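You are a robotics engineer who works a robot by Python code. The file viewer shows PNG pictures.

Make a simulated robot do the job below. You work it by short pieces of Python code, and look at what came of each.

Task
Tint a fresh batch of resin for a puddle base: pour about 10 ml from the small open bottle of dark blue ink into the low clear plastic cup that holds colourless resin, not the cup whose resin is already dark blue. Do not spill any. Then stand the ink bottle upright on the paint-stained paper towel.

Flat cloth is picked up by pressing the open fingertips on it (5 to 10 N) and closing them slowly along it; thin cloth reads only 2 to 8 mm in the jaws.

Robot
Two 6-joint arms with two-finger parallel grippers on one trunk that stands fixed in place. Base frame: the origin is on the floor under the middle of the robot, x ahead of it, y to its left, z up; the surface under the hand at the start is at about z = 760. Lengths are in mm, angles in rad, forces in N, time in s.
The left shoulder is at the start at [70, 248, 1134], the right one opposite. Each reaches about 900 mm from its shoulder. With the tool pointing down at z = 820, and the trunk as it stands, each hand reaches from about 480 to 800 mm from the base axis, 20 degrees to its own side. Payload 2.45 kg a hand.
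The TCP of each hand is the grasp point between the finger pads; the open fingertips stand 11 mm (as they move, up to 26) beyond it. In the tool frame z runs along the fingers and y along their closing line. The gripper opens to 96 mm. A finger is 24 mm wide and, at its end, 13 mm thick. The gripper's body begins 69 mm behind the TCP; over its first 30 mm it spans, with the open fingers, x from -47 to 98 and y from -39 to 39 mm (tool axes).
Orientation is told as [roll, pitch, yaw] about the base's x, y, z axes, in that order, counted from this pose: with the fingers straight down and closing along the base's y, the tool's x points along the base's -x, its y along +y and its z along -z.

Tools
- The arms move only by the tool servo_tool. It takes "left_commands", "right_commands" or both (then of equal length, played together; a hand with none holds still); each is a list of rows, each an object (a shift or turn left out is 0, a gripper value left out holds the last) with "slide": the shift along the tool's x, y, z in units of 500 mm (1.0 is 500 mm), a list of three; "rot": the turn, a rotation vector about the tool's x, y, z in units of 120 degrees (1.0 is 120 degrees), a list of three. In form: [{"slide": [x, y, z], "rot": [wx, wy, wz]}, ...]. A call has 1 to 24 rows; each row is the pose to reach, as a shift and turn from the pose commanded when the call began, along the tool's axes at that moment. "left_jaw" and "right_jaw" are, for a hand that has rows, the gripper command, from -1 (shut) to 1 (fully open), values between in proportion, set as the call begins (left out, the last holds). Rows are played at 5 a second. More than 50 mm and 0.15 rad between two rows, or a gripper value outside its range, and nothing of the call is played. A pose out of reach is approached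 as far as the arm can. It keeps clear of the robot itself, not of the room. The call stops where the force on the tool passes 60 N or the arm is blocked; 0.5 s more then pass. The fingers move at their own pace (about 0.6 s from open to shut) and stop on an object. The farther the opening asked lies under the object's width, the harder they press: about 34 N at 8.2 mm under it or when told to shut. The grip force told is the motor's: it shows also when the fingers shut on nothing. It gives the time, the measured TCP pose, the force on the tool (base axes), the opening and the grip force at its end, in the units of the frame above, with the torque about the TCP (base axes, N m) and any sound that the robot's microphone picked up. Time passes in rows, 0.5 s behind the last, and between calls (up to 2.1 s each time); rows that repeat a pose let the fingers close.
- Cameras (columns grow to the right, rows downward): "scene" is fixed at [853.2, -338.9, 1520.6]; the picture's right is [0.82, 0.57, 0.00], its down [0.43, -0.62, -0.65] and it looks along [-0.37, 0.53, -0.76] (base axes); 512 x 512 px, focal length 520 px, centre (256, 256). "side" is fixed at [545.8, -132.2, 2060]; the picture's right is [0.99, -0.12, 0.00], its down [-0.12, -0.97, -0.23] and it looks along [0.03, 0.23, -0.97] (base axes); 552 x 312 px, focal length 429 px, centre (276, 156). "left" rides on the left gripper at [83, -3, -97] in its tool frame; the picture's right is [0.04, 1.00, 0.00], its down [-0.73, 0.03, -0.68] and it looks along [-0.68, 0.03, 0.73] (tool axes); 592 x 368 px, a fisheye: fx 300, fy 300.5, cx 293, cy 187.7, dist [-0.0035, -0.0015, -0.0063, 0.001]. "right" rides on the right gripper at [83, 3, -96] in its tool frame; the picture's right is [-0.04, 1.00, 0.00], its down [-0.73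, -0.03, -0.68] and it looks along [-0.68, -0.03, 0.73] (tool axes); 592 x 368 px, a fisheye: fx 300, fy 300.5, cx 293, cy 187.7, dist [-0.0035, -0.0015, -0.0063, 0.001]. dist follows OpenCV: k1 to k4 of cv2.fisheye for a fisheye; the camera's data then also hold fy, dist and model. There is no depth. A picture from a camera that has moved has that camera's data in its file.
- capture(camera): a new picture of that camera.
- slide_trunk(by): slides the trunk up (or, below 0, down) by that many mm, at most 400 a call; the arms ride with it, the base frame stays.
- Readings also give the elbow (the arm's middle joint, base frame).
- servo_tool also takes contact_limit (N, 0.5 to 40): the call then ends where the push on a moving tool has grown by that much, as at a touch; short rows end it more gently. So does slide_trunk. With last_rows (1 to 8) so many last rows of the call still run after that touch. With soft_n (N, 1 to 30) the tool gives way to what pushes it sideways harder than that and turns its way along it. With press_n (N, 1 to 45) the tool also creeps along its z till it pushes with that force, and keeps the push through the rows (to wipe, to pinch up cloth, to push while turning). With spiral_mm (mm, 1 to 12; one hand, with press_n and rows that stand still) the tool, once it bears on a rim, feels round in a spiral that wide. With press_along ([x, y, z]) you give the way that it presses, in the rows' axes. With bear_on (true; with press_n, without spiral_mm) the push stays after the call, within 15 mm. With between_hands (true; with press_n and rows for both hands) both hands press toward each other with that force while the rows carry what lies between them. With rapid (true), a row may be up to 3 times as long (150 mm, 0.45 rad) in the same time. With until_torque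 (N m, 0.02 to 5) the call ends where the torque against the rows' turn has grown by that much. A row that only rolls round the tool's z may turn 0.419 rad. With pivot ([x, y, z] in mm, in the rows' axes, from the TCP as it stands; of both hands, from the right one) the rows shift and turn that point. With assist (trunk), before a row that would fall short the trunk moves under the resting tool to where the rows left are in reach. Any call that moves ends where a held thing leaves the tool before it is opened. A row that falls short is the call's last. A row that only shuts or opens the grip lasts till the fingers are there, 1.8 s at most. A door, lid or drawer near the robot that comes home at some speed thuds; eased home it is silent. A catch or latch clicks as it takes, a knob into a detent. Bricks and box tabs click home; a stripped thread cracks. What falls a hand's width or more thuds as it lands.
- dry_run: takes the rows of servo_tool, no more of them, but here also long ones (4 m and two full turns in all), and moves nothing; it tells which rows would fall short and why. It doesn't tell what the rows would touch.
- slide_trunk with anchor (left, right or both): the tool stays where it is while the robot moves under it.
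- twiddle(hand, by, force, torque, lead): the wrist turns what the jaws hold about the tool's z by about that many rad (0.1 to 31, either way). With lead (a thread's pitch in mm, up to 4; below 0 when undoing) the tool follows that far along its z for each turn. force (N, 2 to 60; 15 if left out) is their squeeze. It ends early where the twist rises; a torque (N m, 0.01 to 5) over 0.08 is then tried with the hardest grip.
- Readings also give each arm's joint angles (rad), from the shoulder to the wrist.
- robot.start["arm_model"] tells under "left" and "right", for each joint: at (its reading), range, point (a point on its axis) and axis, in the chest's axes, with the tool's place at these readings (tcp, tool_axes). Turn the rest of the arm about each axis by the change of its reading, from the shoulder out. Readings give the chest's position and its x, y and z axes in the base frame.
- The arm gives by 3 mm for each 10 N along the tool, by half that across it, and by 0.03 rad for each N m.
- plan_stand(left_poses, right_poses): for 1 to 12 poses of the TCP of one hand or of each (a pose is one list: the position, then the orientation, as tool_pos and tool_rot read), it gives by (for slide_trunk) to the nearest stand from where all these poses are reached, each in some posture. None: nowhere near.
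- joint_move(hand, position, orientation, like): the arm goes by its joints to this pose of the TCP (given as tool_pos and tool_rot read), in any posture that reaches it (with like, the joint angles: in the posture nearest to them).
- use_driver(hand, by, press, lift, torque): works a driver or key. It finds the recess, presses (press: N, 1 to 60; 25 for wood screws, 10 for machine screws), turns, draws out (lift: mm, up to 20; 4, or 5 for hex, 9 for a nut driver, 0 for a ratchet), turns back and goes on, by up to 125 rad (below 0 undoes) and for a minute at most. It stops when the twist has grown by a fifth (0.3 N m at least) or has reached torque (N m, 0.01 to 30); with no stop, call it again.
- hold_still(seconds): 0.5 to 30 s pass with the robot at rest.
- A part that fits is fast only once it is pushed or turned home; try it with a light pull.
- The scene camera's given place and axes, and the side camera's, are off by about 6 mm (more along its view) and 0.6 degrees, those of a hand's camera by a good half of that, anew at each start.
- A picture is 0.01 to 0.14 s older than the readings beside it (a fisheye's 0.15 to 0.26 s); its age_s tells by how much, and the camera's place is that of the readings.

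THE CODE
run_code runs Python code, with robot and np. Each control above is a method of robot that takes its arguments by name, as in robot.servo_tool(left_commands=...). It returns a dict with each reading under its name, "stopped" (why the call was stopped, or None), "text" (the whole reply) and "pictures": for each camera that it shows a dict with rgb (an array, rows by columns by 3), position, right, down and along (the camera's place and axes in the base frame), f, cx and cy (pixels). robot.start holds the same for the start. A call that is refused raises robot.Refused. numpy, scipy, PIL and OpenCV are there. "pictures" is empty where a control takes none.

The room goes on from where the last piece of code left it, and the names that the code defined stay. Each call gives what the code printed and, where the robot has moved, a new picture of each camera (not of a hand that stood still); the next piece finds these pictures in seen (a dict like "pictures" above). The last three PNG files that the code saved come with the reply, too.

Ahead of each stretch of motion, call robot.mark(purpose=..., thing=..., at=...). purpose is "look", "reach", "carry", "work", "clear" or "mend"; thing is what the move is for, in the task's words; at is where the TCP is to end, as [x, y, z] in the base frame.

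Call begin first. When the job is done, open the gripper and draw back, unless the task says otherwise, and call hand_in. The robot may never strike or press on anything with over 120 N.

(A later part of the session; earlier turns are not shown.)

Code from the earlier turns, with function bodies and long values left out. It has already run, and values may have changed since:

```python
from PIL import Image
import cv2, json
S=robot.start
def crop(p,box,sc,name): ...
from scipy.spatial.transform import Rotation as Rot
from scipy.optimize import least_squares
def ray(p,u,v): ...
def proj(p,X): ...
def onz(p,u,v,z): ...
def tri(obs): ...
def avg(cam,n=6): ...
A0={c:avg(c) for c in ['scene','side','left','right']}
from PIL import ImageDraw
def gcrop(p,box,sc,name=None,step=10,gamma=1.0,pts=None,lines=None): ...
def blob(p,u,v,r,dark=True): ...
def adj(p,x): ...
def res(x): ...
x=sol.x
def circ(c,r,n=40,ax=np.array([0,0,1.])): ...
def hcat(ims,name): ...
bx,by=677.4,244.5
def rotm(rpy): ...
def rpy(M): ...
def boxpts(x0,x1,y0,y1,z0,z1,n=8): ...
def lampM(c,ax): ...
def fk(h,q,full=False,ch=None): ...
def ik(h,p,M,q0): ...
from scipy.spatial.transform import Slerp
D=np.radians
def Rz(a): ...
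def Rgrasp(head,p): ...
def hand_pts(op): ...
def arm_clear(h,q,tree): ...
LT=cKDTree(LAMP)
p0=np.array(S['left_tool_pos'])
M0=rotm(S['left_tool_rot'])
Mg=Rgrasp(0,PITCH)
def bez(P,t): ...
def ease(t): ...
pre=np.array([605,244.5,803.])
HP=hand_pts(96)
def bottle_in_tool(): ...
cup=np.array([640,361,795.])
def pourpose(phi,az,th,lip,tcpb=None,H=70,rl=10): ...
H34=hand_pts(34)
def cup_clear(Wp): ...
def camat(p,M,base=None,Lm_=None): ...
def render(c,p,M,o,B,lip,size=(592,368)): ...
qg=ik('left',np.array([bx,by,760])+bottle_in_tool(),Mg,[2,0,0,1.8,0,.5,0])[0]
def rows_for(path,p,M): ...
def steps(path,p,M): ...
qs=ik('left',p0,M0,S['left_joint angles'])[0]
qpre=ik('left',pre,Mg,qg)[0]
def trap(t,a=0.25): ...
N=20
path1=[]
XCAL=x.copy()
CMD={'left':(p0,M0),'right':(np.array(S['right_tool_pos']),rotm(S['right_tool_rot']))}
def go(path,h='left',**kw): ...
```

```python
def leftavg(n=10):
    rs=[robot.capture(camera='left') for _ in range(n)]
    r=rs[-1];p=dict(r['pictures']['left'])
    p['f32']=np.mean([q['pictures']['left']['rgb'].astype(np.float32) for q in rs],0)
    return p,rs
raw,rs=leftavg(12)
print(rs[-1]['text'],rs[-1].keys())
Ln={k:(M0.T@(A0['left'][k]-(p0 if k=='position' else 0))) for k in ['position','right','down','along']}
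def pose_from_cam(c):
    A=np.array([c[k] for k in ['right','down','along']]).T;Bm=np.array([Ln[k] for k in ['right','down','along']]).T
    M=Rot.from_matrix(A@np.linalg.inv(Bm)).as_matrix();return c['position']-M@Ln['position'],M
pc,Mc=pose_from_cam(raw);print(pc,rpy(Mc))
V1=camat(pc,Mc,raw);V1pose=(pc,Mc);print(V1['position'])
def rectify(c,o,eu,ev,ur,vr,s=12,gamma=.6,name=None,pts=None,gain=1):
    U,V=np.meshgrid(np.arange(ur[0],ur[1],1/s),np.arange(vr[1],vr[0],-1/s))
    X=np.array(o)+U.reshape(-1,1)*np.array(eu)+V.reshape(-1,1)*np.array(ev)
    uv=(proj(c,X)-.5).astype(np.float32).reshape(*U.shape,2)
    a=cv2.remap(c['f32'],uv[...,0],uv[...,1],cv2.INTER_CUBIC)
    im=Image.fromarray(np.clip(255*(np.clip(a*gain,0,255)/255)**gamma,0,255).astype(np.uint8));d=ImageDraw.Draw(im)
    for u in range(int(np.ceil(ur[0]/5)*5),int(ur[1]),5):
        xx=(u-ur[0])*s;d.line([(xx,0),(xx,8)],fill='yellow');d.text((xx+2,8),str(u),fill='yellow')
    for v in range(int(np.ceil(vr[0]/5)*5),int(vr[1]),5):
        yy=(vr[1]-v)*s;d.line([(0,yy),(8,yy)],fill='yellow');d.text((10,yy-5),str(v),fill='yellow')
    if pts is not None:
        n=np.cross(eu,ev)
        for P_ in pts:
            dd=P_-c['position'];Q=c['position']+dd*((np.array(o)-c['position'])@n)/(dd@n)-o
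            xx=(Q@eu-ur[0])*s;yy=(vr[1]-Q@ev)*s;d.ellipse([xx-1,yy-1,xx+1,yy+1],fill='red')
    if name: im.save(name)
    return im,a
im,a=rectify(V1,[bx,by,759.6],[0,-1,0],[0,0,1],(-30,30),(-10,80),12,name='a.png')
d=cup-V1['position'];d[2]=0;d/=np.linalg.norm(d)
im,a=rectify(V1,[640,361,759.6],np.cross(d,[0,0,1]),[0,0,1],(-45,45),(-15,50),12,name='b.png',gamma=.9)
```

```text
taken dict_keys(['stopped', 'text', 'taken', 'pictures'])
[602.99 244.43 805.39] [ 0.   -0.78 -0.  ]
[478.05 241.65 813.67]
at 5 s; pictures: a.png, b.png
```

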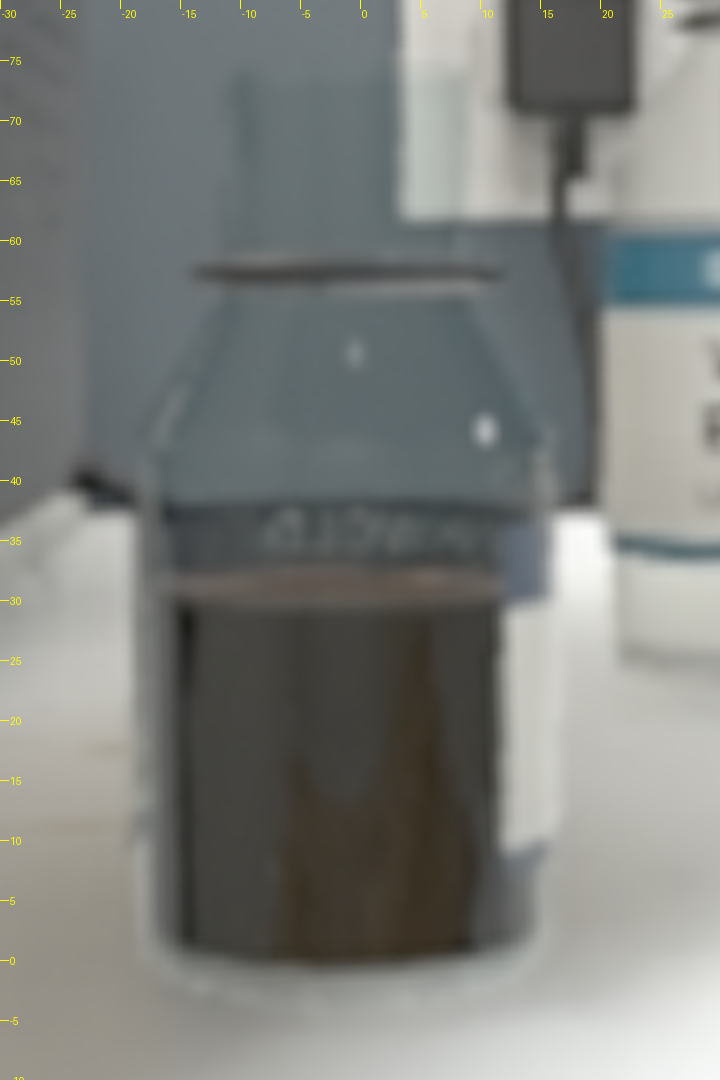

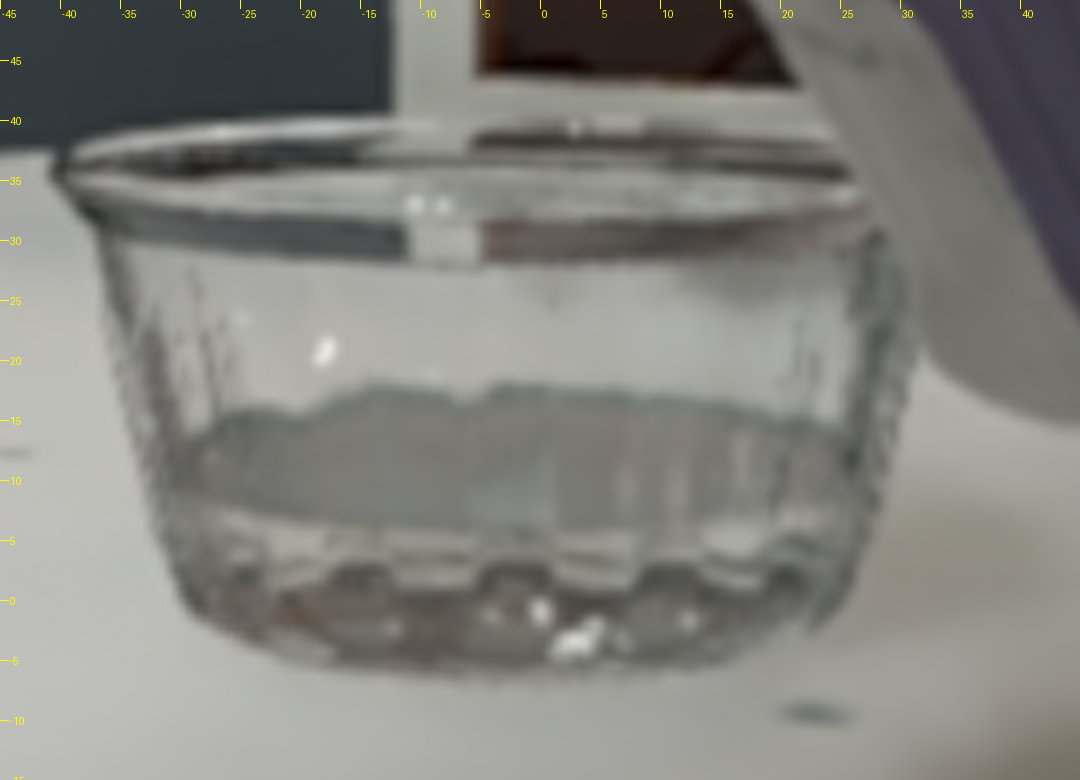

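```python
off=pc-CMD['left'][0];print(off,pose_from_cam(seen['left'])[0])
gp=np.array([676.5,245.7,760])+bottle_in_tool()
a=CMD['left'][0];b=gp-off
N=7
path=[(a+(b-a)*trap(t,.35),Mg) for t in np.arange(1,N+1)/N]
robot.mark(purpose='reach',thing='small open bottle of dark blue ink',at=gp.tolist())
r=go(path,left_jaw=52/48-1)
```

```text
[-2.01 -0.07  2.39] [602.99 244.43 805.39]
time_s: 6.8
left_tool_pos: [671.1, 244.7, 792.4]
left_tool_rot: [0.008, -0.785, -0.007]
left_wrist_force: [-0.3, -0.8, -0.2]
left_wrist_torque: [0.0, 0.0, 0.01]
left_opening: 52.0
left_finger_force: 0.0
left_joint angles: [1.939, -0.014, 0.0, 1.749, 0.016, 0.599, -0.005]
left_elbow: [433.9, 242.9, 1240.1]
right_tool_pos: [649.8, -79.5, 1006.2]
right_tool_rot: [-0.002, 0.003, 0.0]
right_wrist_force: [-0.2, -0.6, -1.5]
right_wrist_torque: [-0.03, 0.01, 0.0]
right_opening: 95.8
right_finger_force: 0.0
right_joint angles: [2.272, -0.33, 0.0, 1.19, 0.239, -1.065, 0.14]
right_elbow: [359.9, -124.2, 1341.4]
left joints allow a turn about the tool's z of: [2.967, -2.967]
trunk travel left (down, up): [-619.0, 221.0]
chest position: [5.3, 1.3, 1133.4]
chest axes: [[1.0, 0.0, -0.0048], [0.0, 1.0, -0.0007], [0.0048, 0.0007, 1.0]]
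at 7 s; pictures: scene, left, side
```

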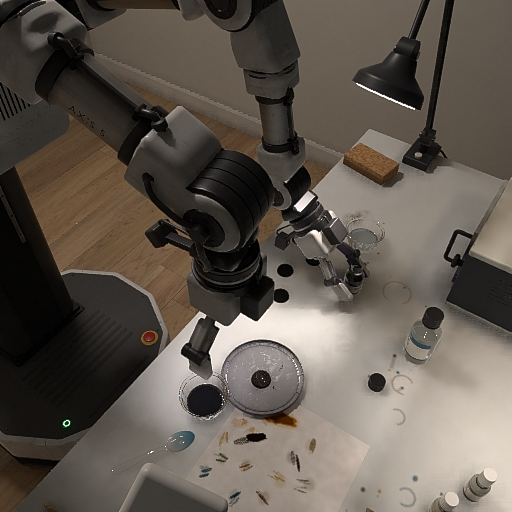

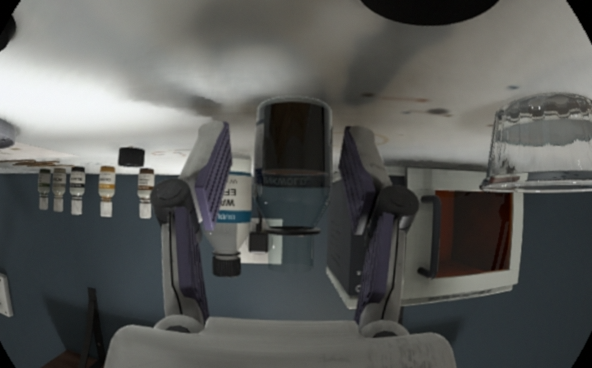

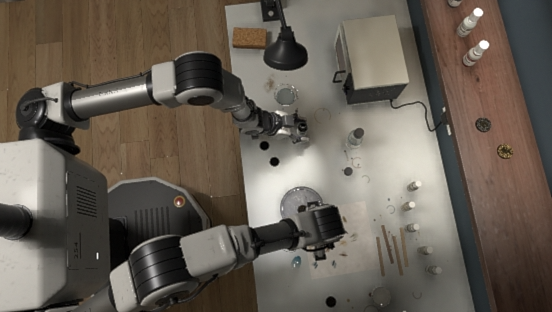

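```python
raw,rs=leftavg(24);pc,Mc=pose_from_cam(raw);print(pc,np.degrees(rpy(Mc)),CMD['left'][0])
V2=camat(pc,Mc,raw);V2pose=(pc,Mc);print(V2['position'])
im,a2=rectify(V2,[677.4,245.7,759.6],[0,-1,0],[0,0,1],(-42,42),(-10,80),13,name='a.png',gamma=.7,gain=1.5)
gcrop(V2,(180,85,400,290),5,'b.png',10,gamma=.55)
```

```text
[671.33 246.52 793.76] [  0.38 -44.91  -0.37] [672.85 245.77 791.26]
[546.35 243.65 801.48]
at 7 s; pictures: a.png, b.png
```

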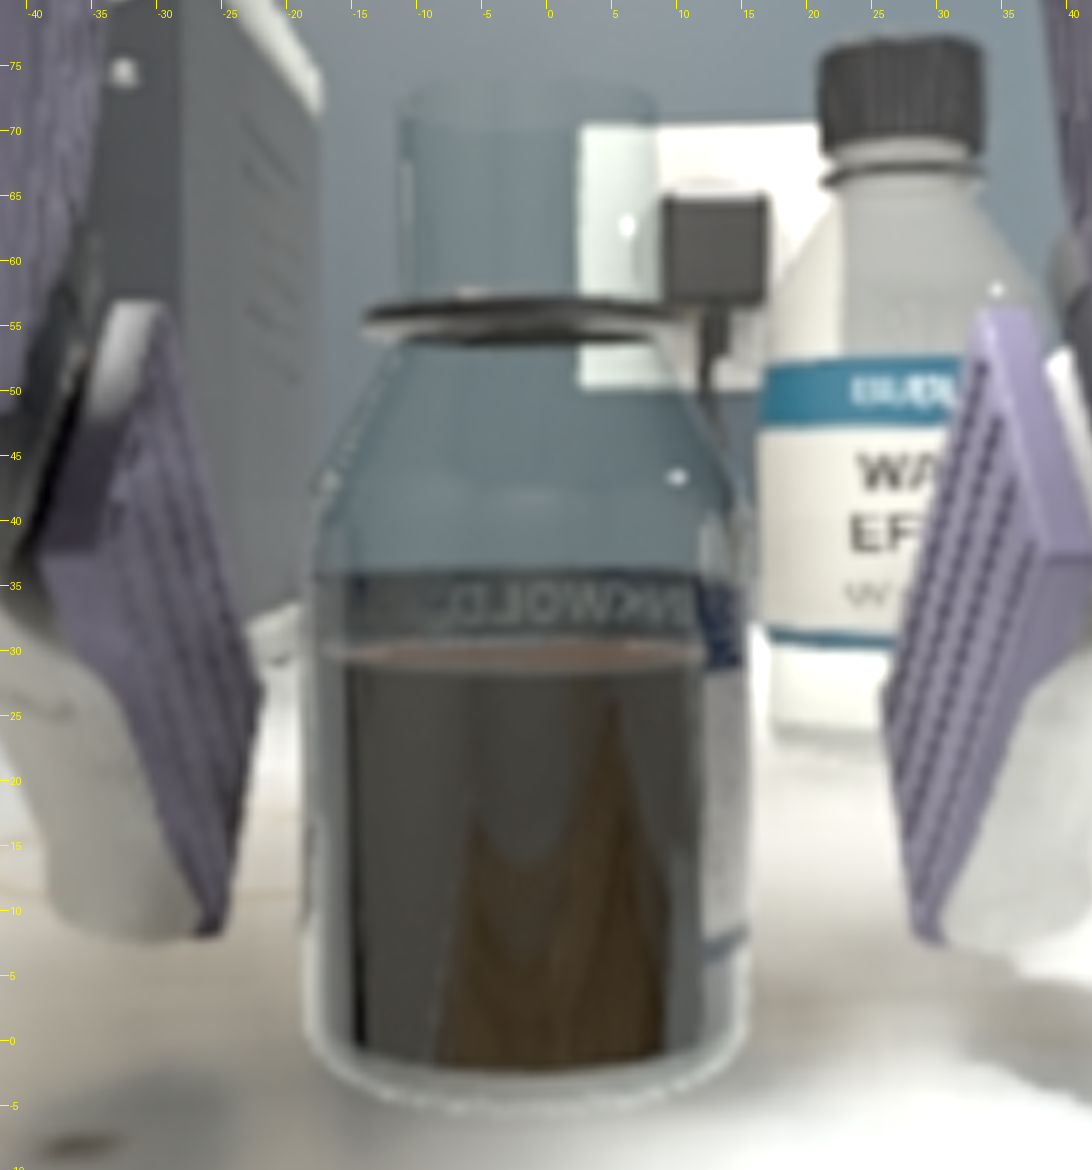

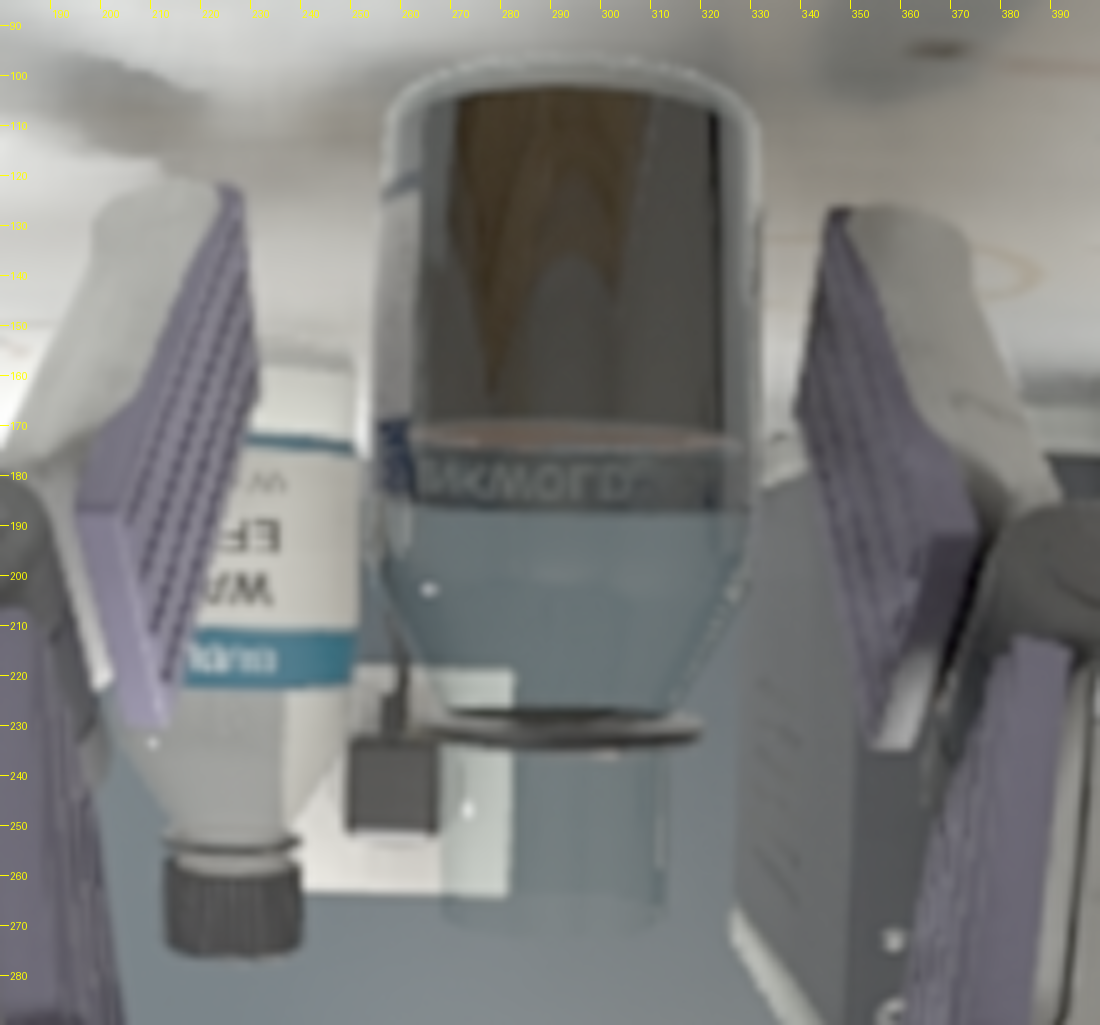

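```python
a=CMD['left'][0];b=a+[0,3,0]
robot.mark(purpose='reach',thing='small open bottle of dark blue ink',at=(gp+[0,3,0]).tolist())
r=go([(b,Mg)],left_jaw=46/48-1)
r=go([(b,Mg)],left_jaw=27.5/48-1)
raw,rs=leftavg(16);pc,Mc=pose_from_cam(raw);print(pc,np.degrees(rpy(Mc)),CMD['left'][0])
V3=camat(pc,Mc,raw);V3pose=(pc,Mc);GRASP=CMD['left'];rgrasp=r
im,a3=rectify(V3,[677.4,pc[1],759.6],[0,-1,0],[0,0,1],(-42,42),(-10,80),12,name='a.png',gamma=.7,gain=1.5)
```

```text
time_s: 7.6
left_tool_pos: [670.1, 247.0, 792.7]
left_tool_rot: [0.0, -0.786, -0.004]
left_wrist_force: [-0.2, 0.0, 0.5]
left_wrist_torque: [0.0, 0.0, 0.0]
left_opening: 45.9
left_finger_force: 0.1
left_joint angles: [1.941, -0.002, 0.0, 1.752, 0.0, 0.602, 0.0]
left_elbow: [430.9, 246.8, 1240.0]
right_tool_pos: [649.8, -79.6, 1006.1]
right_tool_rot: [-0.002, 0.003, 0.0]
right_wrist_force: [0.4, 0.3, -0.8]
right_wrist_torque: [0.01, -0.03, 0.01]
right_opening: 95.8
right_finger_force: 0.1
right_joint angles: [2.272, -0.33, 0.0, 1.19, 0.239, -1.065, 0.14]
right_elbow: [359.9, -124.2, 1341.4]
left joints allow a turn about the tool's z of: [2.967, -2.967]
trunk travel left (down, up): [-619.0, 221.0]
chest position: [5.2, 1.3, 1133.4]
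chest axes: [[1.0, 0.0, -0.0047], [0.0, 1.0, -0.0006], [0.0047, 0.0006, 1.0]]
time_s: 8.2
left_tool_pos: [670.3, 246.9, 792.7]
left_tool_rot: [0.0, -0.786, -0.003]
left_wrist_force: [-0.1, -1.1, -0.7]
left_mean force: [-0.21, -0.37, -0.01]
left_wrist_torque: [-0.01, 0.0, 0.03]
left_opening: 32.7
left_finger_force: 17.8
left_joint angles: [1.941, -0.002, 0.0, 1.751, 0.0, 0.599, 0.0]
left_elbow: [430.9, 246.8, 1240.0]
right_tool_pos: [649.8, -79.5, 1006.2]
right_tool_rot: [-0.002, 0.003, 0.0]
right_wrist_force: [0.5, -0.1, 0.5]
right_mean force: [-0.24, 0.14, -0.04]
right_wrist_torque: [-0.02, 0.0, 0.0]
right_opening: 95.8
right_finger_force: 0.1
right_joint angles: [2.272, -0.33, 0.0, 1.19, 0.239, -1.065, 0.14]
right_elbow: [359.9, -124.2, 1341.4]
left joints allow a turn about the tool's z of: [2.967, -2.967]
trunk travel left (down, up): [-619.0, 221.0]
chest position: [5.2, 1.3, 1133.4]
chest axes: [[1.0, 0.0, -0.0047], [0.0, 1.0, -0.0006], [0.0047, 0.0006, 1.0]]
[671.54 247.95 794.08] [ -0.12 -44.88  -0.11] [672.85 248.77 791.26]
at 8 s; pictures: scene, left, side, a.png
```

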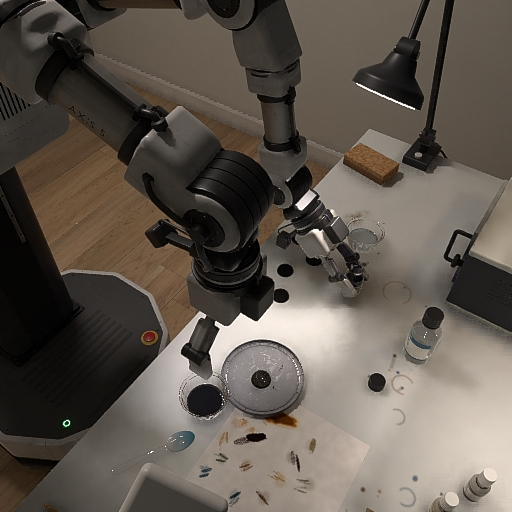

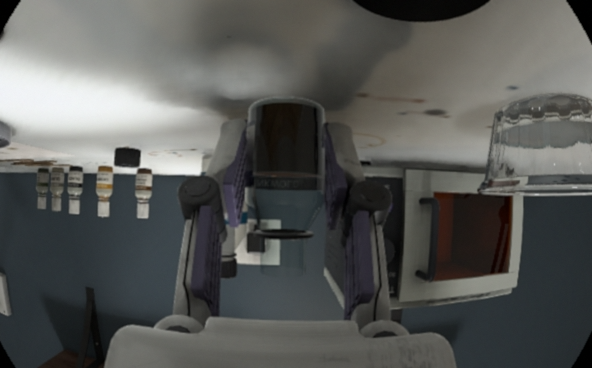

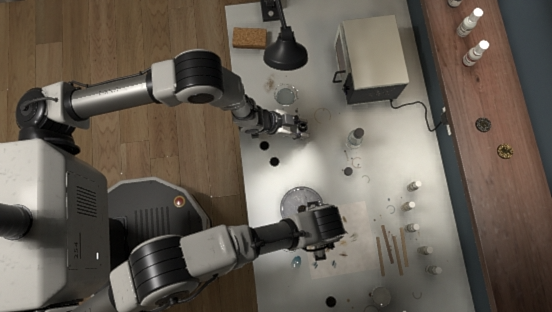

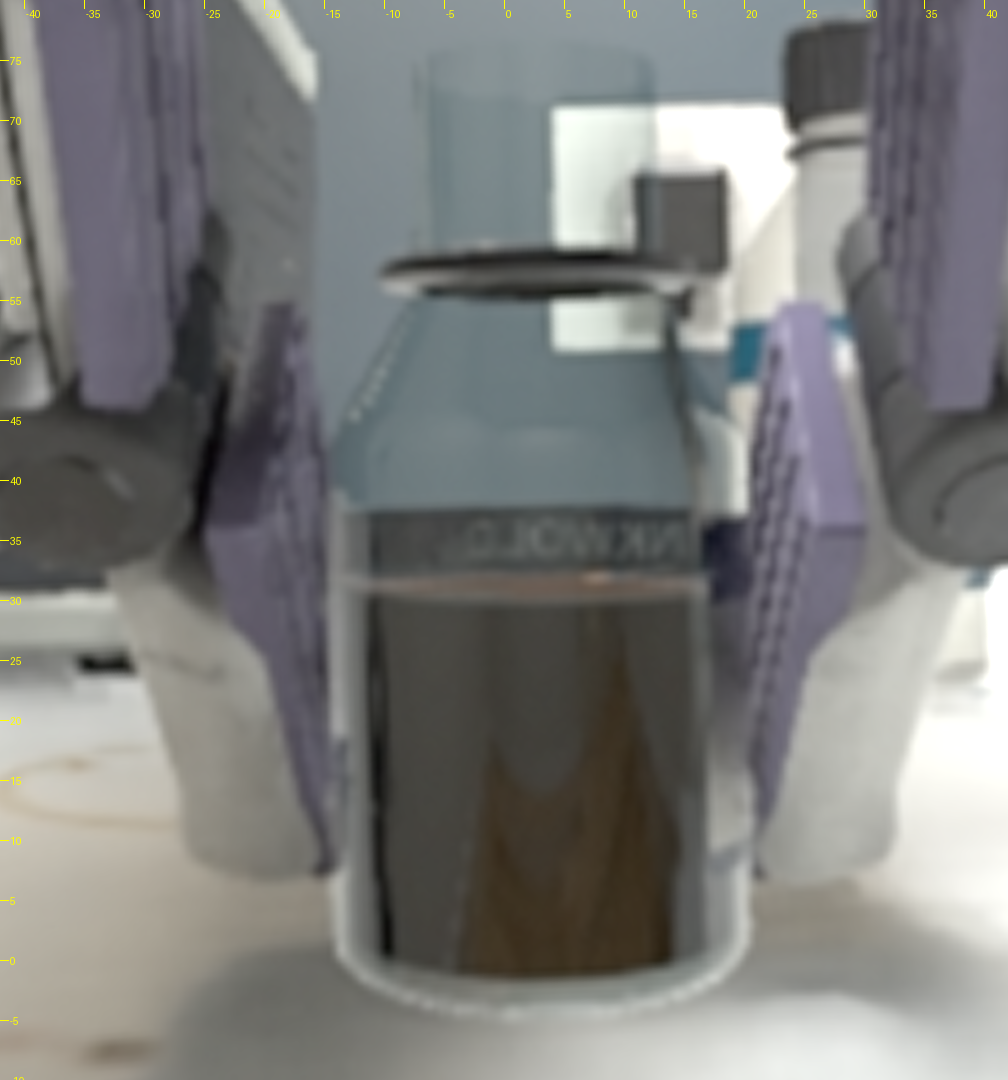

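```python
INZ=np.array([2.7,41,43,55,72]);INR=np.array([15.7,15.7,15.0,8.8,8.7])
def vol_below(n,c,INR=INR):
    # volume (ml) with n.x<=c ; n = up vector in bottle frame
    z=np.linspace(INZ[0],INZ[-1],1400);rr=np.interp(z,INZ,INR);s=max(np.hypot(n[0],n[1]),1e-4)
    t=np.clip((c-n[2]*z)/s/rr,-1,1)
    return np.trapezoid(rr**2*(np.pi/2+np.arcsin(t)+t*np.sqrt(1-t*t)),z)/1000 if hasattr(np,'trapezoid') else np.trapz(rr**2*(np.pi/2+np.arcsin(t)+t*np.sqrt(1-t*t)),z)/1000
def kept(th,head=0):
    n=np.array([-np.sin(D(th)),0,np.cos(D(th))]);return vol_below(n,n@[INR[-1],0,INZ[-1]]+head)
V0=vol_below([0,0,1],29.7);print(V0)
for th in range(66,92,2): print(th,round(kept(th),1),round(kept(th,1),1))
cup=np.array([639,363.5,796.])
tcpb=np.array([-4.2,0,33.3])   # TCP in bottle frame
PROF=[(0,16),(2,17),(12,17),(24,17),(36,17),(42,17),(49,13.5),(55.3,12.7),(58,10),(72,10)]
BP=np.vstack([circ([0,0,z],r,36) for z,r in PROF])
off=np.array([-1.8,-1.2,2.1])
PHI,AZ=45,112;u=Rz(AZ)@[1,0,0]
for th in (50,55,60,65,70,75,80,85,90):
    for hgt in range(10,90):
        p,M,o,B=pourpose(PHI,AZ,th,cup-10*u+[0,0,hgt],tcpb,72,10)
        if cup_clear(np.vstack([p+H34@M.T,o+BP@B.T]))>8: break
    q,e=ik('left',p,M,[1.96,.4,0,1.7,-.8,.7,2.1]);print(th,hgt,q,round(e,1),round(arm_clear('left',q,LT)[0]))
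```

```text
20.924710232684838
66 32.4 33.5
68 30.9 32.2
70 29.1 30.6
72 27.0 28.6
74 24.7 26.4
76 22.2 23.9
78 19.7 21.4
80 17.2 18.9
82 14.7 16.4
84 12.3 13.9
86 10.0 11.5
88 7.7 9.2
90 5.7 7.0
50 60 [ 2.1   0.21  0.    1.74 -0.12  0.22  1.32] 0.0 10
55 58 [ 2.1   0.25  0.    1.75 -0.4   0.26  1.6 ] 0.0 14
60 55 [ 2.09  0.29  0.    1.76 -0.6   0.32  1.8 ] 0.0 21
65 51 [ 2.08  0.32  0.    1.76 -0.75  0.39  1.94] 0.0 30
70 41 [ 2.05  0.36  0.    1.75 -0.85  0.47  2.04] 0.0 41
75 33 [ 2.02  0.39  0.    1.73 -0.93  0.55  2.13] 0.0 51
80 29 [ 1.99  0.42  0.    1.72 -1.01  0.63  2.2 ] 0.0 62
85 26 [ 1.97  0.44  0.    1.7  -1.06  0.71  2.27] 0.0 72
90 22 [ 1.94  0.46  0.    1.68 -1.11  0.8   2.32] 0.0 81
at 8 s; pictures: none, as the robot has not moved
```

```python
def lipat(th): return cup-9*u+[0,0,np.interp(th,[60,65,70,75,80,85,90],[56,51,42,34,30,27,24])]
def PP(th): return pourpose(PHI,AZ,th,lipat(th),tcpb,72,10)
def bottle_of(p,M):
    B=M@Mg.T;return p-B@tcpb,B
def check(path,q,verbose=True):
    for p,M in path:
        p=p+off;q,e=ik('left',p,M,q);o,B=bottle_of(p,M);Wp=np.vstack([p+H34@M.T,o+BP@B.T])
        if verbose: print(p.round(),'tilt',round(np.degrees(np.arccos(min(1,B[2,2]))),1),q,round(e,1),'lamp',round(min(LT.query(Wp)[0].min(),arm_clear('left',q,LT)[0])),'zmin',round(Wp[:,2].min()),'cup',round(cup_clear(Wp)))
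    return q
pa=CMD['left'][0];pb,Mb,_,_=PP(70);pb=pb-off
sl=Slerp([0,1],Rot.from_matrix([Mg,Mb]));N=23
path2=[]
for t in np.arange(1,N+1)/N:
    s=trap(t,.2);w=trap(np.clip((t-.15)/.85,0,1),.25)
    path2.append((bez([pa,pa+[0,0,70],pb+[0,-25,22],pb],s),sl(w).as_matrix()))
check(path2,np.array(rgrasp['left_joint angles']));print(steps(path2,*CMD['left']))
print(robot.dry_run(left_commands=rows_for(path2,*CMD['left']))['text'])
```

```text
[671. 248. 795.] tilt 0.0 [ 1.93 -0.    0.    1.73  0.    0.59  0.  ] 0.0 lamp 55 zmin 761 cup 41
[671. 248. 798.] tilt 0.0 [ 1.94 -0.    0.    1.74  0.    0.58  0.  ] 0.0 lamp 55 zmin 765 cup 41
[671. 248. 804.] tilt 0.0 [ 1.96 -0.    0.    1.75  0.    0.58  0.  ] 0.0 lamp 54 zmin 771 cup 42
[671. 249. 811.] tilt 0.2 [ 1.98  0.    0.    1.76 -0.    0.57  0.  ] 0.0 lamp 53 zmin 778 cup 42
[670. 250. 820.] tilt 1.2 [ 2.    0.01  0.    1.77 -0.01  0.56  0.03] 0.0 lamp 52 zmin 786 cup 43
[669. 252. 827.] tilt 3.3 [ 2.02  0.02  0.    1.78 -0.03  0.54  0.08] 0.0 lamp 49 zmin 793 cup 45
[668. 255. 833.] tilt 6.5 [ 2.04  0.03  0.    1.79 -0.05  0.52  0.16] 0.0 lamp 45 zmin 798 cup 46
[667. 258. 839.] tilt 10.6 [ 2.05  0.05  0.    1.8  -0.09  0.49  0.26] 0.0 lamp 42 zmin 803 cup 46
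[666. 262. 843.] tilt 15.6 [ 2.07  0.07  0.    1.8  -0.14  0.47  0.39] 0.0 lamp 37 zmin 806 cup 46
[665. 266. 846.] tilt 20.6 [ 2.08  0.09  0.    1.8  -0.19  0.45  0.53] 0.0 lamp 32 zmin 809 cup 46
[664. 270. 849.] tilt 25.5 [ 2.09  0.12  0.    1.8  -0.25  0.43  0.67] 0.0 lamp 29 zmin 811 cup 45
[662. 275. 850.] tilt 30.5 [ 2.09  0.14  0.    1.8  -0.32  0.42  0.82] 0.0 lamp 26 zmin 812 cup 42
[661. 280. 851.] tilt 35.3 [ 2.1   0.17  0.    1.8  -0.39  0.41  0.96] 0.0 lamp 23 zmin 812 cup 38
[660. 284. 851.] tilt 40.2 [ 2.1   0.2   0.    1.8  -0.46  0.4   1.11] 0.0 lamp 22 zmin 811 cup 33
[659. 289. 851.] tilt 45.0 [ 2.1   0.22  0.    1.79 -0.53  0.4   1.26] 0.0 lamp 22 zmin 811 cup 29
[658. 294. 849.] tilt 49.7 [ 2.09  0.25  0.    1.79 -0.6   0.41  1.41] 0.0 lamp 23 zmin 809 cup 24
[657. 299. 848.] tilt 54.3 [ 2.09  0.28  0.    1.78 -0.66  0.41  1.55] 0.0 lamp 26 zmin 808 cup 20
[656. 304. 845.] tilt 58.9 [ 2.08  0.3   0.    1.77 -0.72  0.42  1.7 ] 0.0 lamp 29 zmin 807 cup 16
[655. 309. 843.] tilt 63.0 [ 2.07  0.32  0.    1.76 -0.78  0.44  1.82] 0.0 lamp 33 zmin 803 cup 12
[655. 312. 840.] tilt 66.1 [ 2.06  0.34  0.    1.76 -0.81  0.45  1.92] 0.0 lamp 37 zmin 800 cup 10
[655. 314. 838.] tilt 68.3 [ 2.06  0.35  0.    1.75 -0.84  0.46  1.99] 0.0 lamp 39 zmin 798 cup 9
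[655. 316. 837.] tilt 69.6 [ 2.05  0.36  0.    1.75 -0.85  0.46  2.03] 0.0 lamp 41 zmin 797 cup 8
[655. 316. 837.] tilt 70.0 [ 2.05  0.36  0.    1.75 -0.85  0.47  2.04] 0.0 lamp 42 zmin 796 cup 8
(np.float64(8.438169069592353), 0.11168978853089438)
every row is in reach
at 8 s; pictures: scene, side
```

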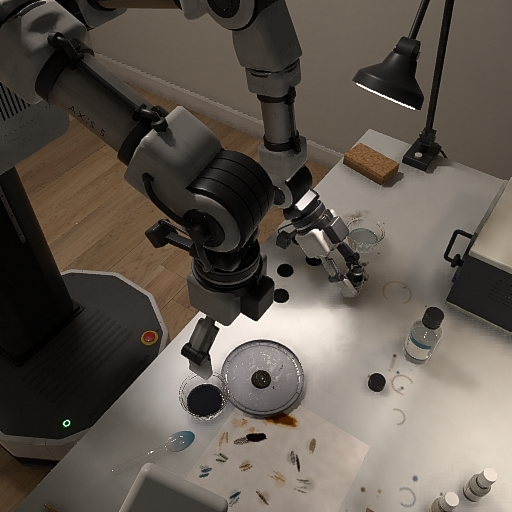

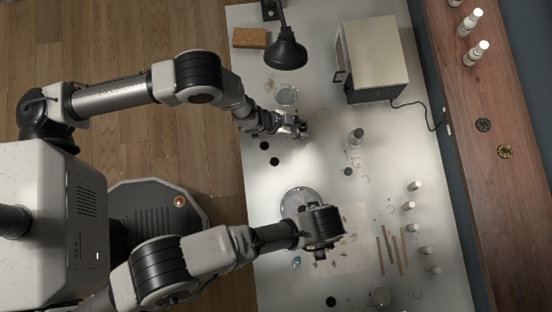

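```python
PHI,AZ=52,112;u=Rz(AZ)@[1,0,0]
def lipat(th): return cup-9*u+[0,0,np.interp(th,[60,65,70,75,80,85,90],[57,52,45,37,32,29,26])]
pb,Mb,_,_=PP(70);pb=pb-off
sl=Slerp([0,1],Rot.from_matrix([Mg,Mb]));N=22
path2=[]
for t in np.arange(1,N+1)/N:
    s=trap(t,.2);w=trap(np.clip((t-.15)/.85,0,1),.25)
    path2.append((bez([pa,pa+[0,0,55],pb+[-8,-22,16],pb],s),sl(w).as_matrix()))
q=check(path2,np.array(rgrasp['left_joint angles']));print(steps(path2,*CMD['left']))
check([(PP(t)[0]-off,PP(t)[1]) for t in (72,75,78,81,84,87,90)],q)
```

```text
[671. 248. 794.] tilt 0.0 [ 1.93 -0.    0.    1.73  0.    0.59  0.  ] 0.0 lamp 55 zmin 761 cup 41
[671. 248. 798.] tilt 0.0 [ 1.94 -0.    0.    1.74  0.    0.58  0.  ] 0.0 lamp 55 zmin 764 cup 41
[671. 248. 802.] tilt 0.0 [ 1.95 -0.    0.    1.75  0.    0.58  0.  ] 0.0 lamp 54 zmin 769 cup 41
[670. 249. 809.] tilt 0.3 [ 1.97  0.    0.    1.76 -0.    0.57  0.01] 0.0 lamp 53 zmin 776 cup 41
[669. 251. 816.] tilt 1.6 [ 1.99  0.01  0.    1.77 -0.02  0.56  0.04] 0.0 lamp 51 zmin 782 cup 41
[668. 253. 823.] tilt 4.1 [ 2.01  0.02  0.    1.78 -0.04  0.55  0.1 ] 0.0 lamp 49 zmin 788 cup 41
[667. 257. 828.] tilt 7.6 [ 2.02  0.04  0.    1.79 -0.08  0.54  0.19] 0.0 lamp 45 zmin 793 cup 41
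[665. 260. 833.] tilt 12.3 [ 2.04  0.06  0.    1.8  -0.13  0.52  0.31] 0.0 lamp 41 zmin 797 cup 40
[663. 264. 837.] tilt 17.5 [ 2.05  0.09  0.    1.81 -0.18  0.51  0.44] 0.0 lamp 38 zmin 800 cup 40
[662. 269. 840.] tilt 22.6 [ 2.06  0.12  0.    1.81 -0.24  0.5   0.58] 0.0 lamp 35 zmin 803 cup 39
[660. 274. 843.] tilt 27.7 [ 2.07  0.15  0.    1.82 -0.3   0.5   0.71] 0.0 lamp 33 zmin 805 cup 39
[658. 279. 845.] tilt 32.8 [ 2.08  0.17  0.    1.82 -0.37  0.49  0.85] 0.0 lamp 32 zmin 806 cup 36
[657. 284. 846.] tilt 37.9 [ 2.08  0.2   0.    1.82 -0.43  0.5   0.98] 0.0 lamp 32 zmin 806 cup 31
[655. 289. 847.] tilt 42.9 [ 2.08  0.23  0.    1.82 -0.48  0.5   1.11] 0.0 lamp 33 zmin 807 cup 27
[654. 294. 847.] tilt 47.9 [ 2.08  0.26  0.    1.82 -0.54  0.51  1.25] 0.0 lamp 35 zmin 806 cup 23
[653. 299. 846.] tilt 52.8 [ 2.08  0.29  0.    1.82 -0.59  0.52  1.37] 0.0 lamp 38 zmin 806 cup 19
[653. 304. 845.] tilt 57.6 [ 2.07  0.32  0.    1.81 -0.64  0.53  1.5 ] 0.0 lamp 42 zmin 806 cup 16
[653. 309. 844.] tilt 62.1 [ 2.06  0.34  0.    1.8  -0.68  0.55  1.62] 0.0 lamp 46 zmin 805 cup 13
[653. 312. 842.] tilt 65.6 [ 2.05  0.35  0.    1.79 -0.71  0.56  1.72] 0.0 lamp 49 zmin 802 cup 10
[654. 314. 841.] tilt 68.1 [ 2.05  0.36  0.    1.79 -0.73  0.57  1.78] 0.0 lamp 51 zmin 801 cup 9
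[654. 316. 840.] tilt 69.5 [ 2.04  0.37  0.    1.78 -0.74  0.58  1.82] 0.0 lamp 52 zmin 799 cup 8
[655. 316. 840.] tilt 70.0 [ 2.04  0.37  0.    1.78 -0.75  0.58  1.83] 0.0 lamp 52 zmin 799 cup 8
(np.float64(7.4660248130946245), 0.11153519951579681)
[655. 316. 838.] tilt 72.0 [ 2.03  0.38  0.    1.78 -0.78  0.61  1.87] 0.0 lamp 56 zmin 797 cup 8
[655. 316. 835.] tilt 75.0 [ 2.01  0.4   0.    1.77 -0.83  0.66  1.92] 0.0 lamp 62 zmin 794 cup 8
[654. 316. 834.] tilt 78.0 [ 1.99  0.41  0.    1.76 -0.88  0.71  1.97] 0.0 lamp 68 zmin 793 cup 8
[654. 317. 834.] tilt 81.0 [ 1.97  0.43  0.    1.75 -0.91  0.75  2.02] 0.0 lamp 73 zmin 793 cup 7
[654. 317. 834.] tilt 84.0 [ 1.96  0.44  0.    1.74 -0.95  0.8   2.06] 0.0 lamp 78 zmin 794 cup 6
[654. 317. 834.] tilt 87.0 [ 1.94  0.45  0.    1.73 -0.98  0.85  2.1 ] 0.0 lamp 83 zmin 794 cup 6
[654. 318. 835.] tilt 90.0 [ 1.92  0.46  0.    1.71 -1.01  0.9   2.14] 0.0 lamp 87 zmin 795 cup 7
at 8 s; pictures: none, as the robot has not moved
```

```python
robot.mark(purpose='carry',thing='ink bottle, to over the low clear cup of colourless resin',at=PP(70)[0].tolist())
r=go(path2)
raw,rs=leftavg(12);pc,Mc=pose_from_cam(raw);print(pc,PP(70)[0],np.degrees(Rot.from_matrix(Mc@Mb.T).as_rotvec()))
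V4=camat(pc,Mc,raw);V4pose=(pc,Mc)
S4=adj(avg('scene',8),XCAL[0:6])
o,B=bottle_of(pc,Mc)
hcat([gcrop(V4,(200,85,480,330),4,None,10,gamma=.6,pts=proj(V4,np.vstack([circ(cup,37),circ(cup-[0,0,24],28)]))),
      gcrop(S4,(315,180,405,275),10,None,10,gamma=.6)],'a.png')
```

```text
time_s: 12.8
left_tool_pos: [655.7, 317.0, 839.5]
left_tool_rot: [-0.849, 0.166, 1.35]
left_wrist_force: [0.1, -0.3, -0.5]
left_wrist_torque: [-0.02, 0.01, -0.01]
left_opening: 32.7
left_finger_force: 18.3
left_joint angles: [2.053, 0.377, 0.0, 1.799, -0.738, 0.583, 1.813]
left_elbow: [395.4, 384.9, 1268.2]
right_tool_pos: [649.8, -79.1, 1006.2]
right_tool_rot: [-0.002, 0.003, 0.0]
right_wrist_force: [0.4, 0.1, -1.0]
right_wrist_torque: [-0.01, -0.04, 0.01]
right_opening: 95.8
right_finger_force: 0.1
right_joint angles: [2.272, -0.33, 0.0, 1.19, 0.239, -1.065, 0.14]
right_elbow: [364.9, -126.1, 1339.7]
left joints allow a turn about the tool's z of: [4.712, -1.047]
trunk travel left (down, up): [-619.0, 221.0]
chest position: [4.9, 1.4, 1133.8]
chest axes: [[1.0, 0.0, -0.0046], [0.0, 1.0, -0.0014], [0.0046, 0.0014, 1.0]]
[655.43 318.1  838.5 ] [654.54 316.21 839.59] [ 0.16  0.05 -0.18]
at 13 s; pictures: scene, left, side
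```

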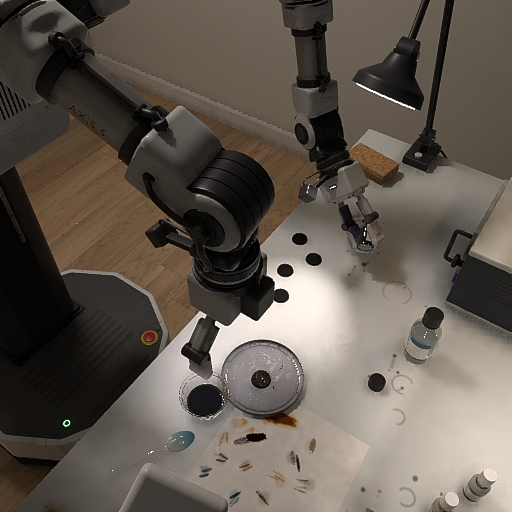

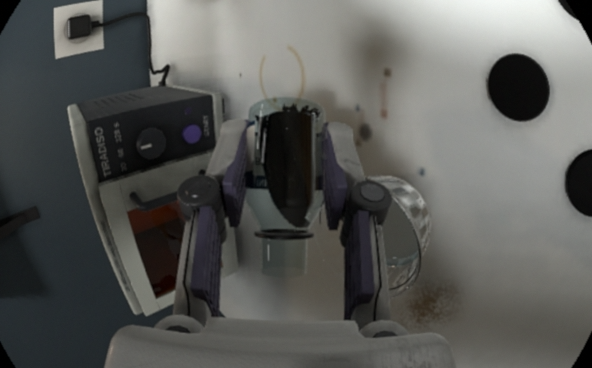

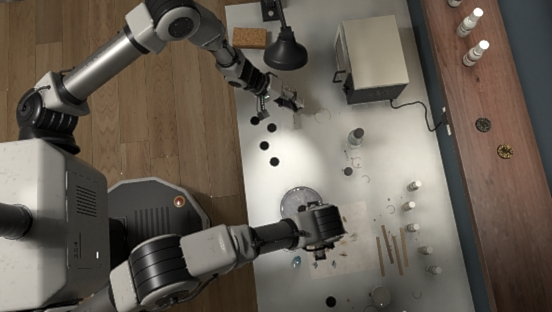

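```python
from scipy.optimize import brentq
# bottle frame as the hand camera sees it (from the picture at the grip)
o3=np.array([677.4-1.8,V3pose[0][1]-3.0,759.6+1.6])
oT=V3pose[1].T@(o3-V3pose[0]);BT=V3pose[1].T
def bot_cam(p,M): return p+M@oT,M@BT
def surf(B,V):
    n=B[2];c=brentq(lambda c:vol_below(n,c)-V,-30,90);s=np.hypot(n[0],n[1]);e1=np.array([n[0],n[1],0])/s;e2=np.array([-e1[1],e1[0],0]);pts=[]
    for z in np.arange(INZ[0],72,1.2):
        rr=np.interp(z,INZ,INR);t=(c-n[2]*z)/s
        if abs(t)<rr:
            w=np.sqrt(rr*rr-t*t)
            for k in ((-1,1) if z>INZ[0] else np.linspace(-1,1,15)): pts.append(t*e1+k*w*e2+[0,0,z])
    return np.array(pts)
def show(V,pose,vol,name):
    o,B=bot_cam(*pose);print('tilt',np.degrees(np.arccos(B[2,2])))
    X=np.vstack([o+surf(B,vol)@B.T,o+circ([0,0,55.3],12.6,24)@B.T,o+circ([0,0,72],10,24)@B.T])
    lip=o+B@[0,0,72]
    im=[gcrop(V,(235,90,345,285),5,None,10,gamma=.6,pts=proj(V,X)),gcrop(V,(235,90,445,305),5,None,10,gamma=.6,pts=proj(V,np.vstack([circ(cup,37),circ(cup-[0,0,24],28)])))]
    hcat(im,name)
show(V4,V4pose,V0,'p1.png')
gcrop(S4,(315,180,405,275),9,'p2.png',10,gamma=.6)
```

```text
tilt 69.68710262714805
at 13 s; pictures: p1.png, p2.png
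```

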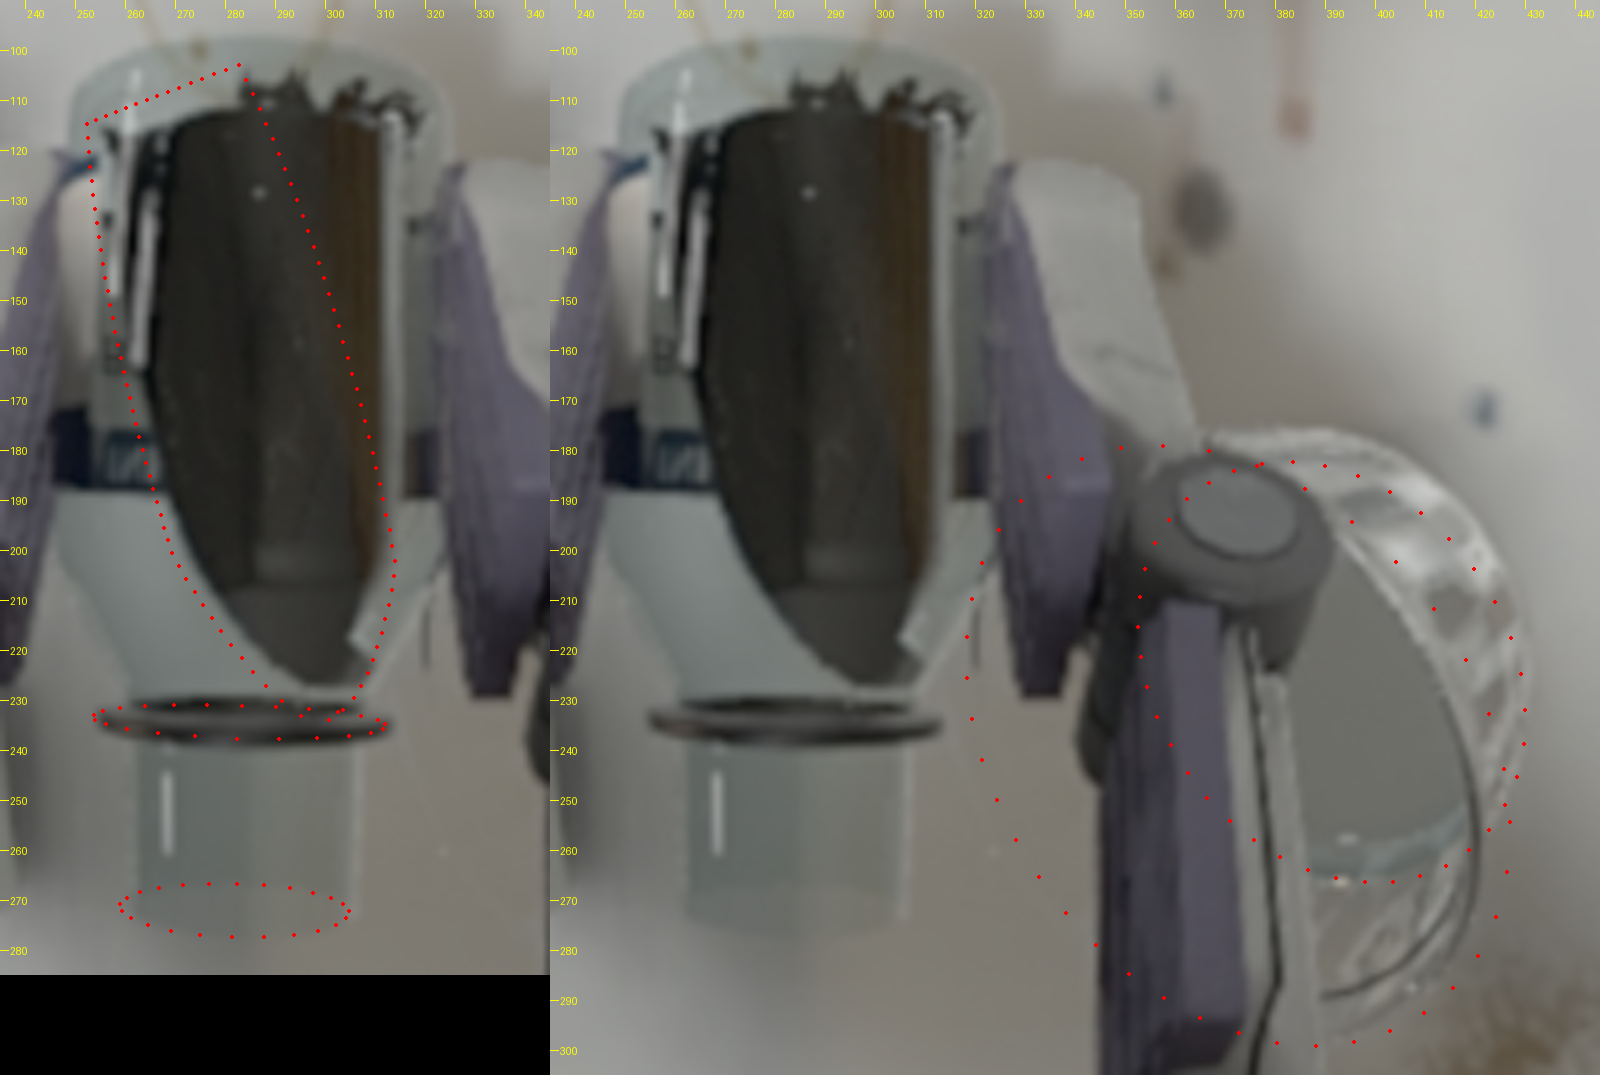

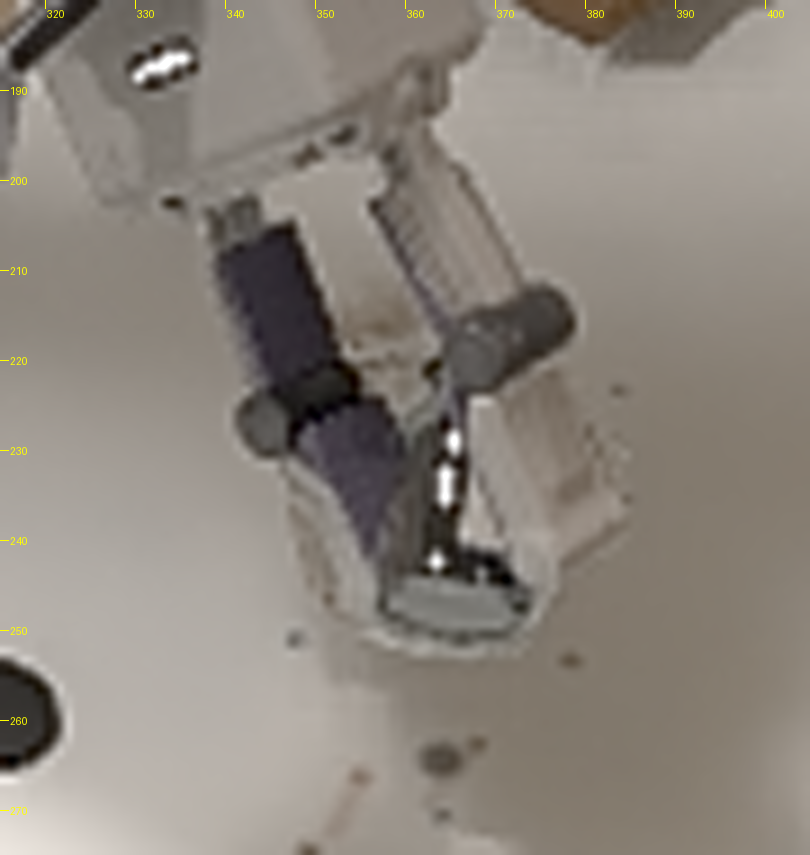

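```python
def brect(V,pose,name=None,s=14,pts=None,gain=1.5):
    o,B=bot_cam(*pose)
    return rectify(V,o,-B[:,1],B[:,2],(-24,24),(-8,78),s,.7,name,pts,gain)
# the bottle leans slightly in the camera's frame
BT=V3pose[1].T@Rot.from_euler('x',D(-0.7)).as_matrix()
o3=np.array([677.4-1.5,V3pose[0][1]-3.2,759.6+1.8]);oT=V3pose[1].T@(o3-V3pose[0])
hcat([brect(V3,V3pose,s=12)[0],brect(V4,V4pose,s=12)[0]],'p1.png')
```

```text
at 13 s; pictures: p1.png
```

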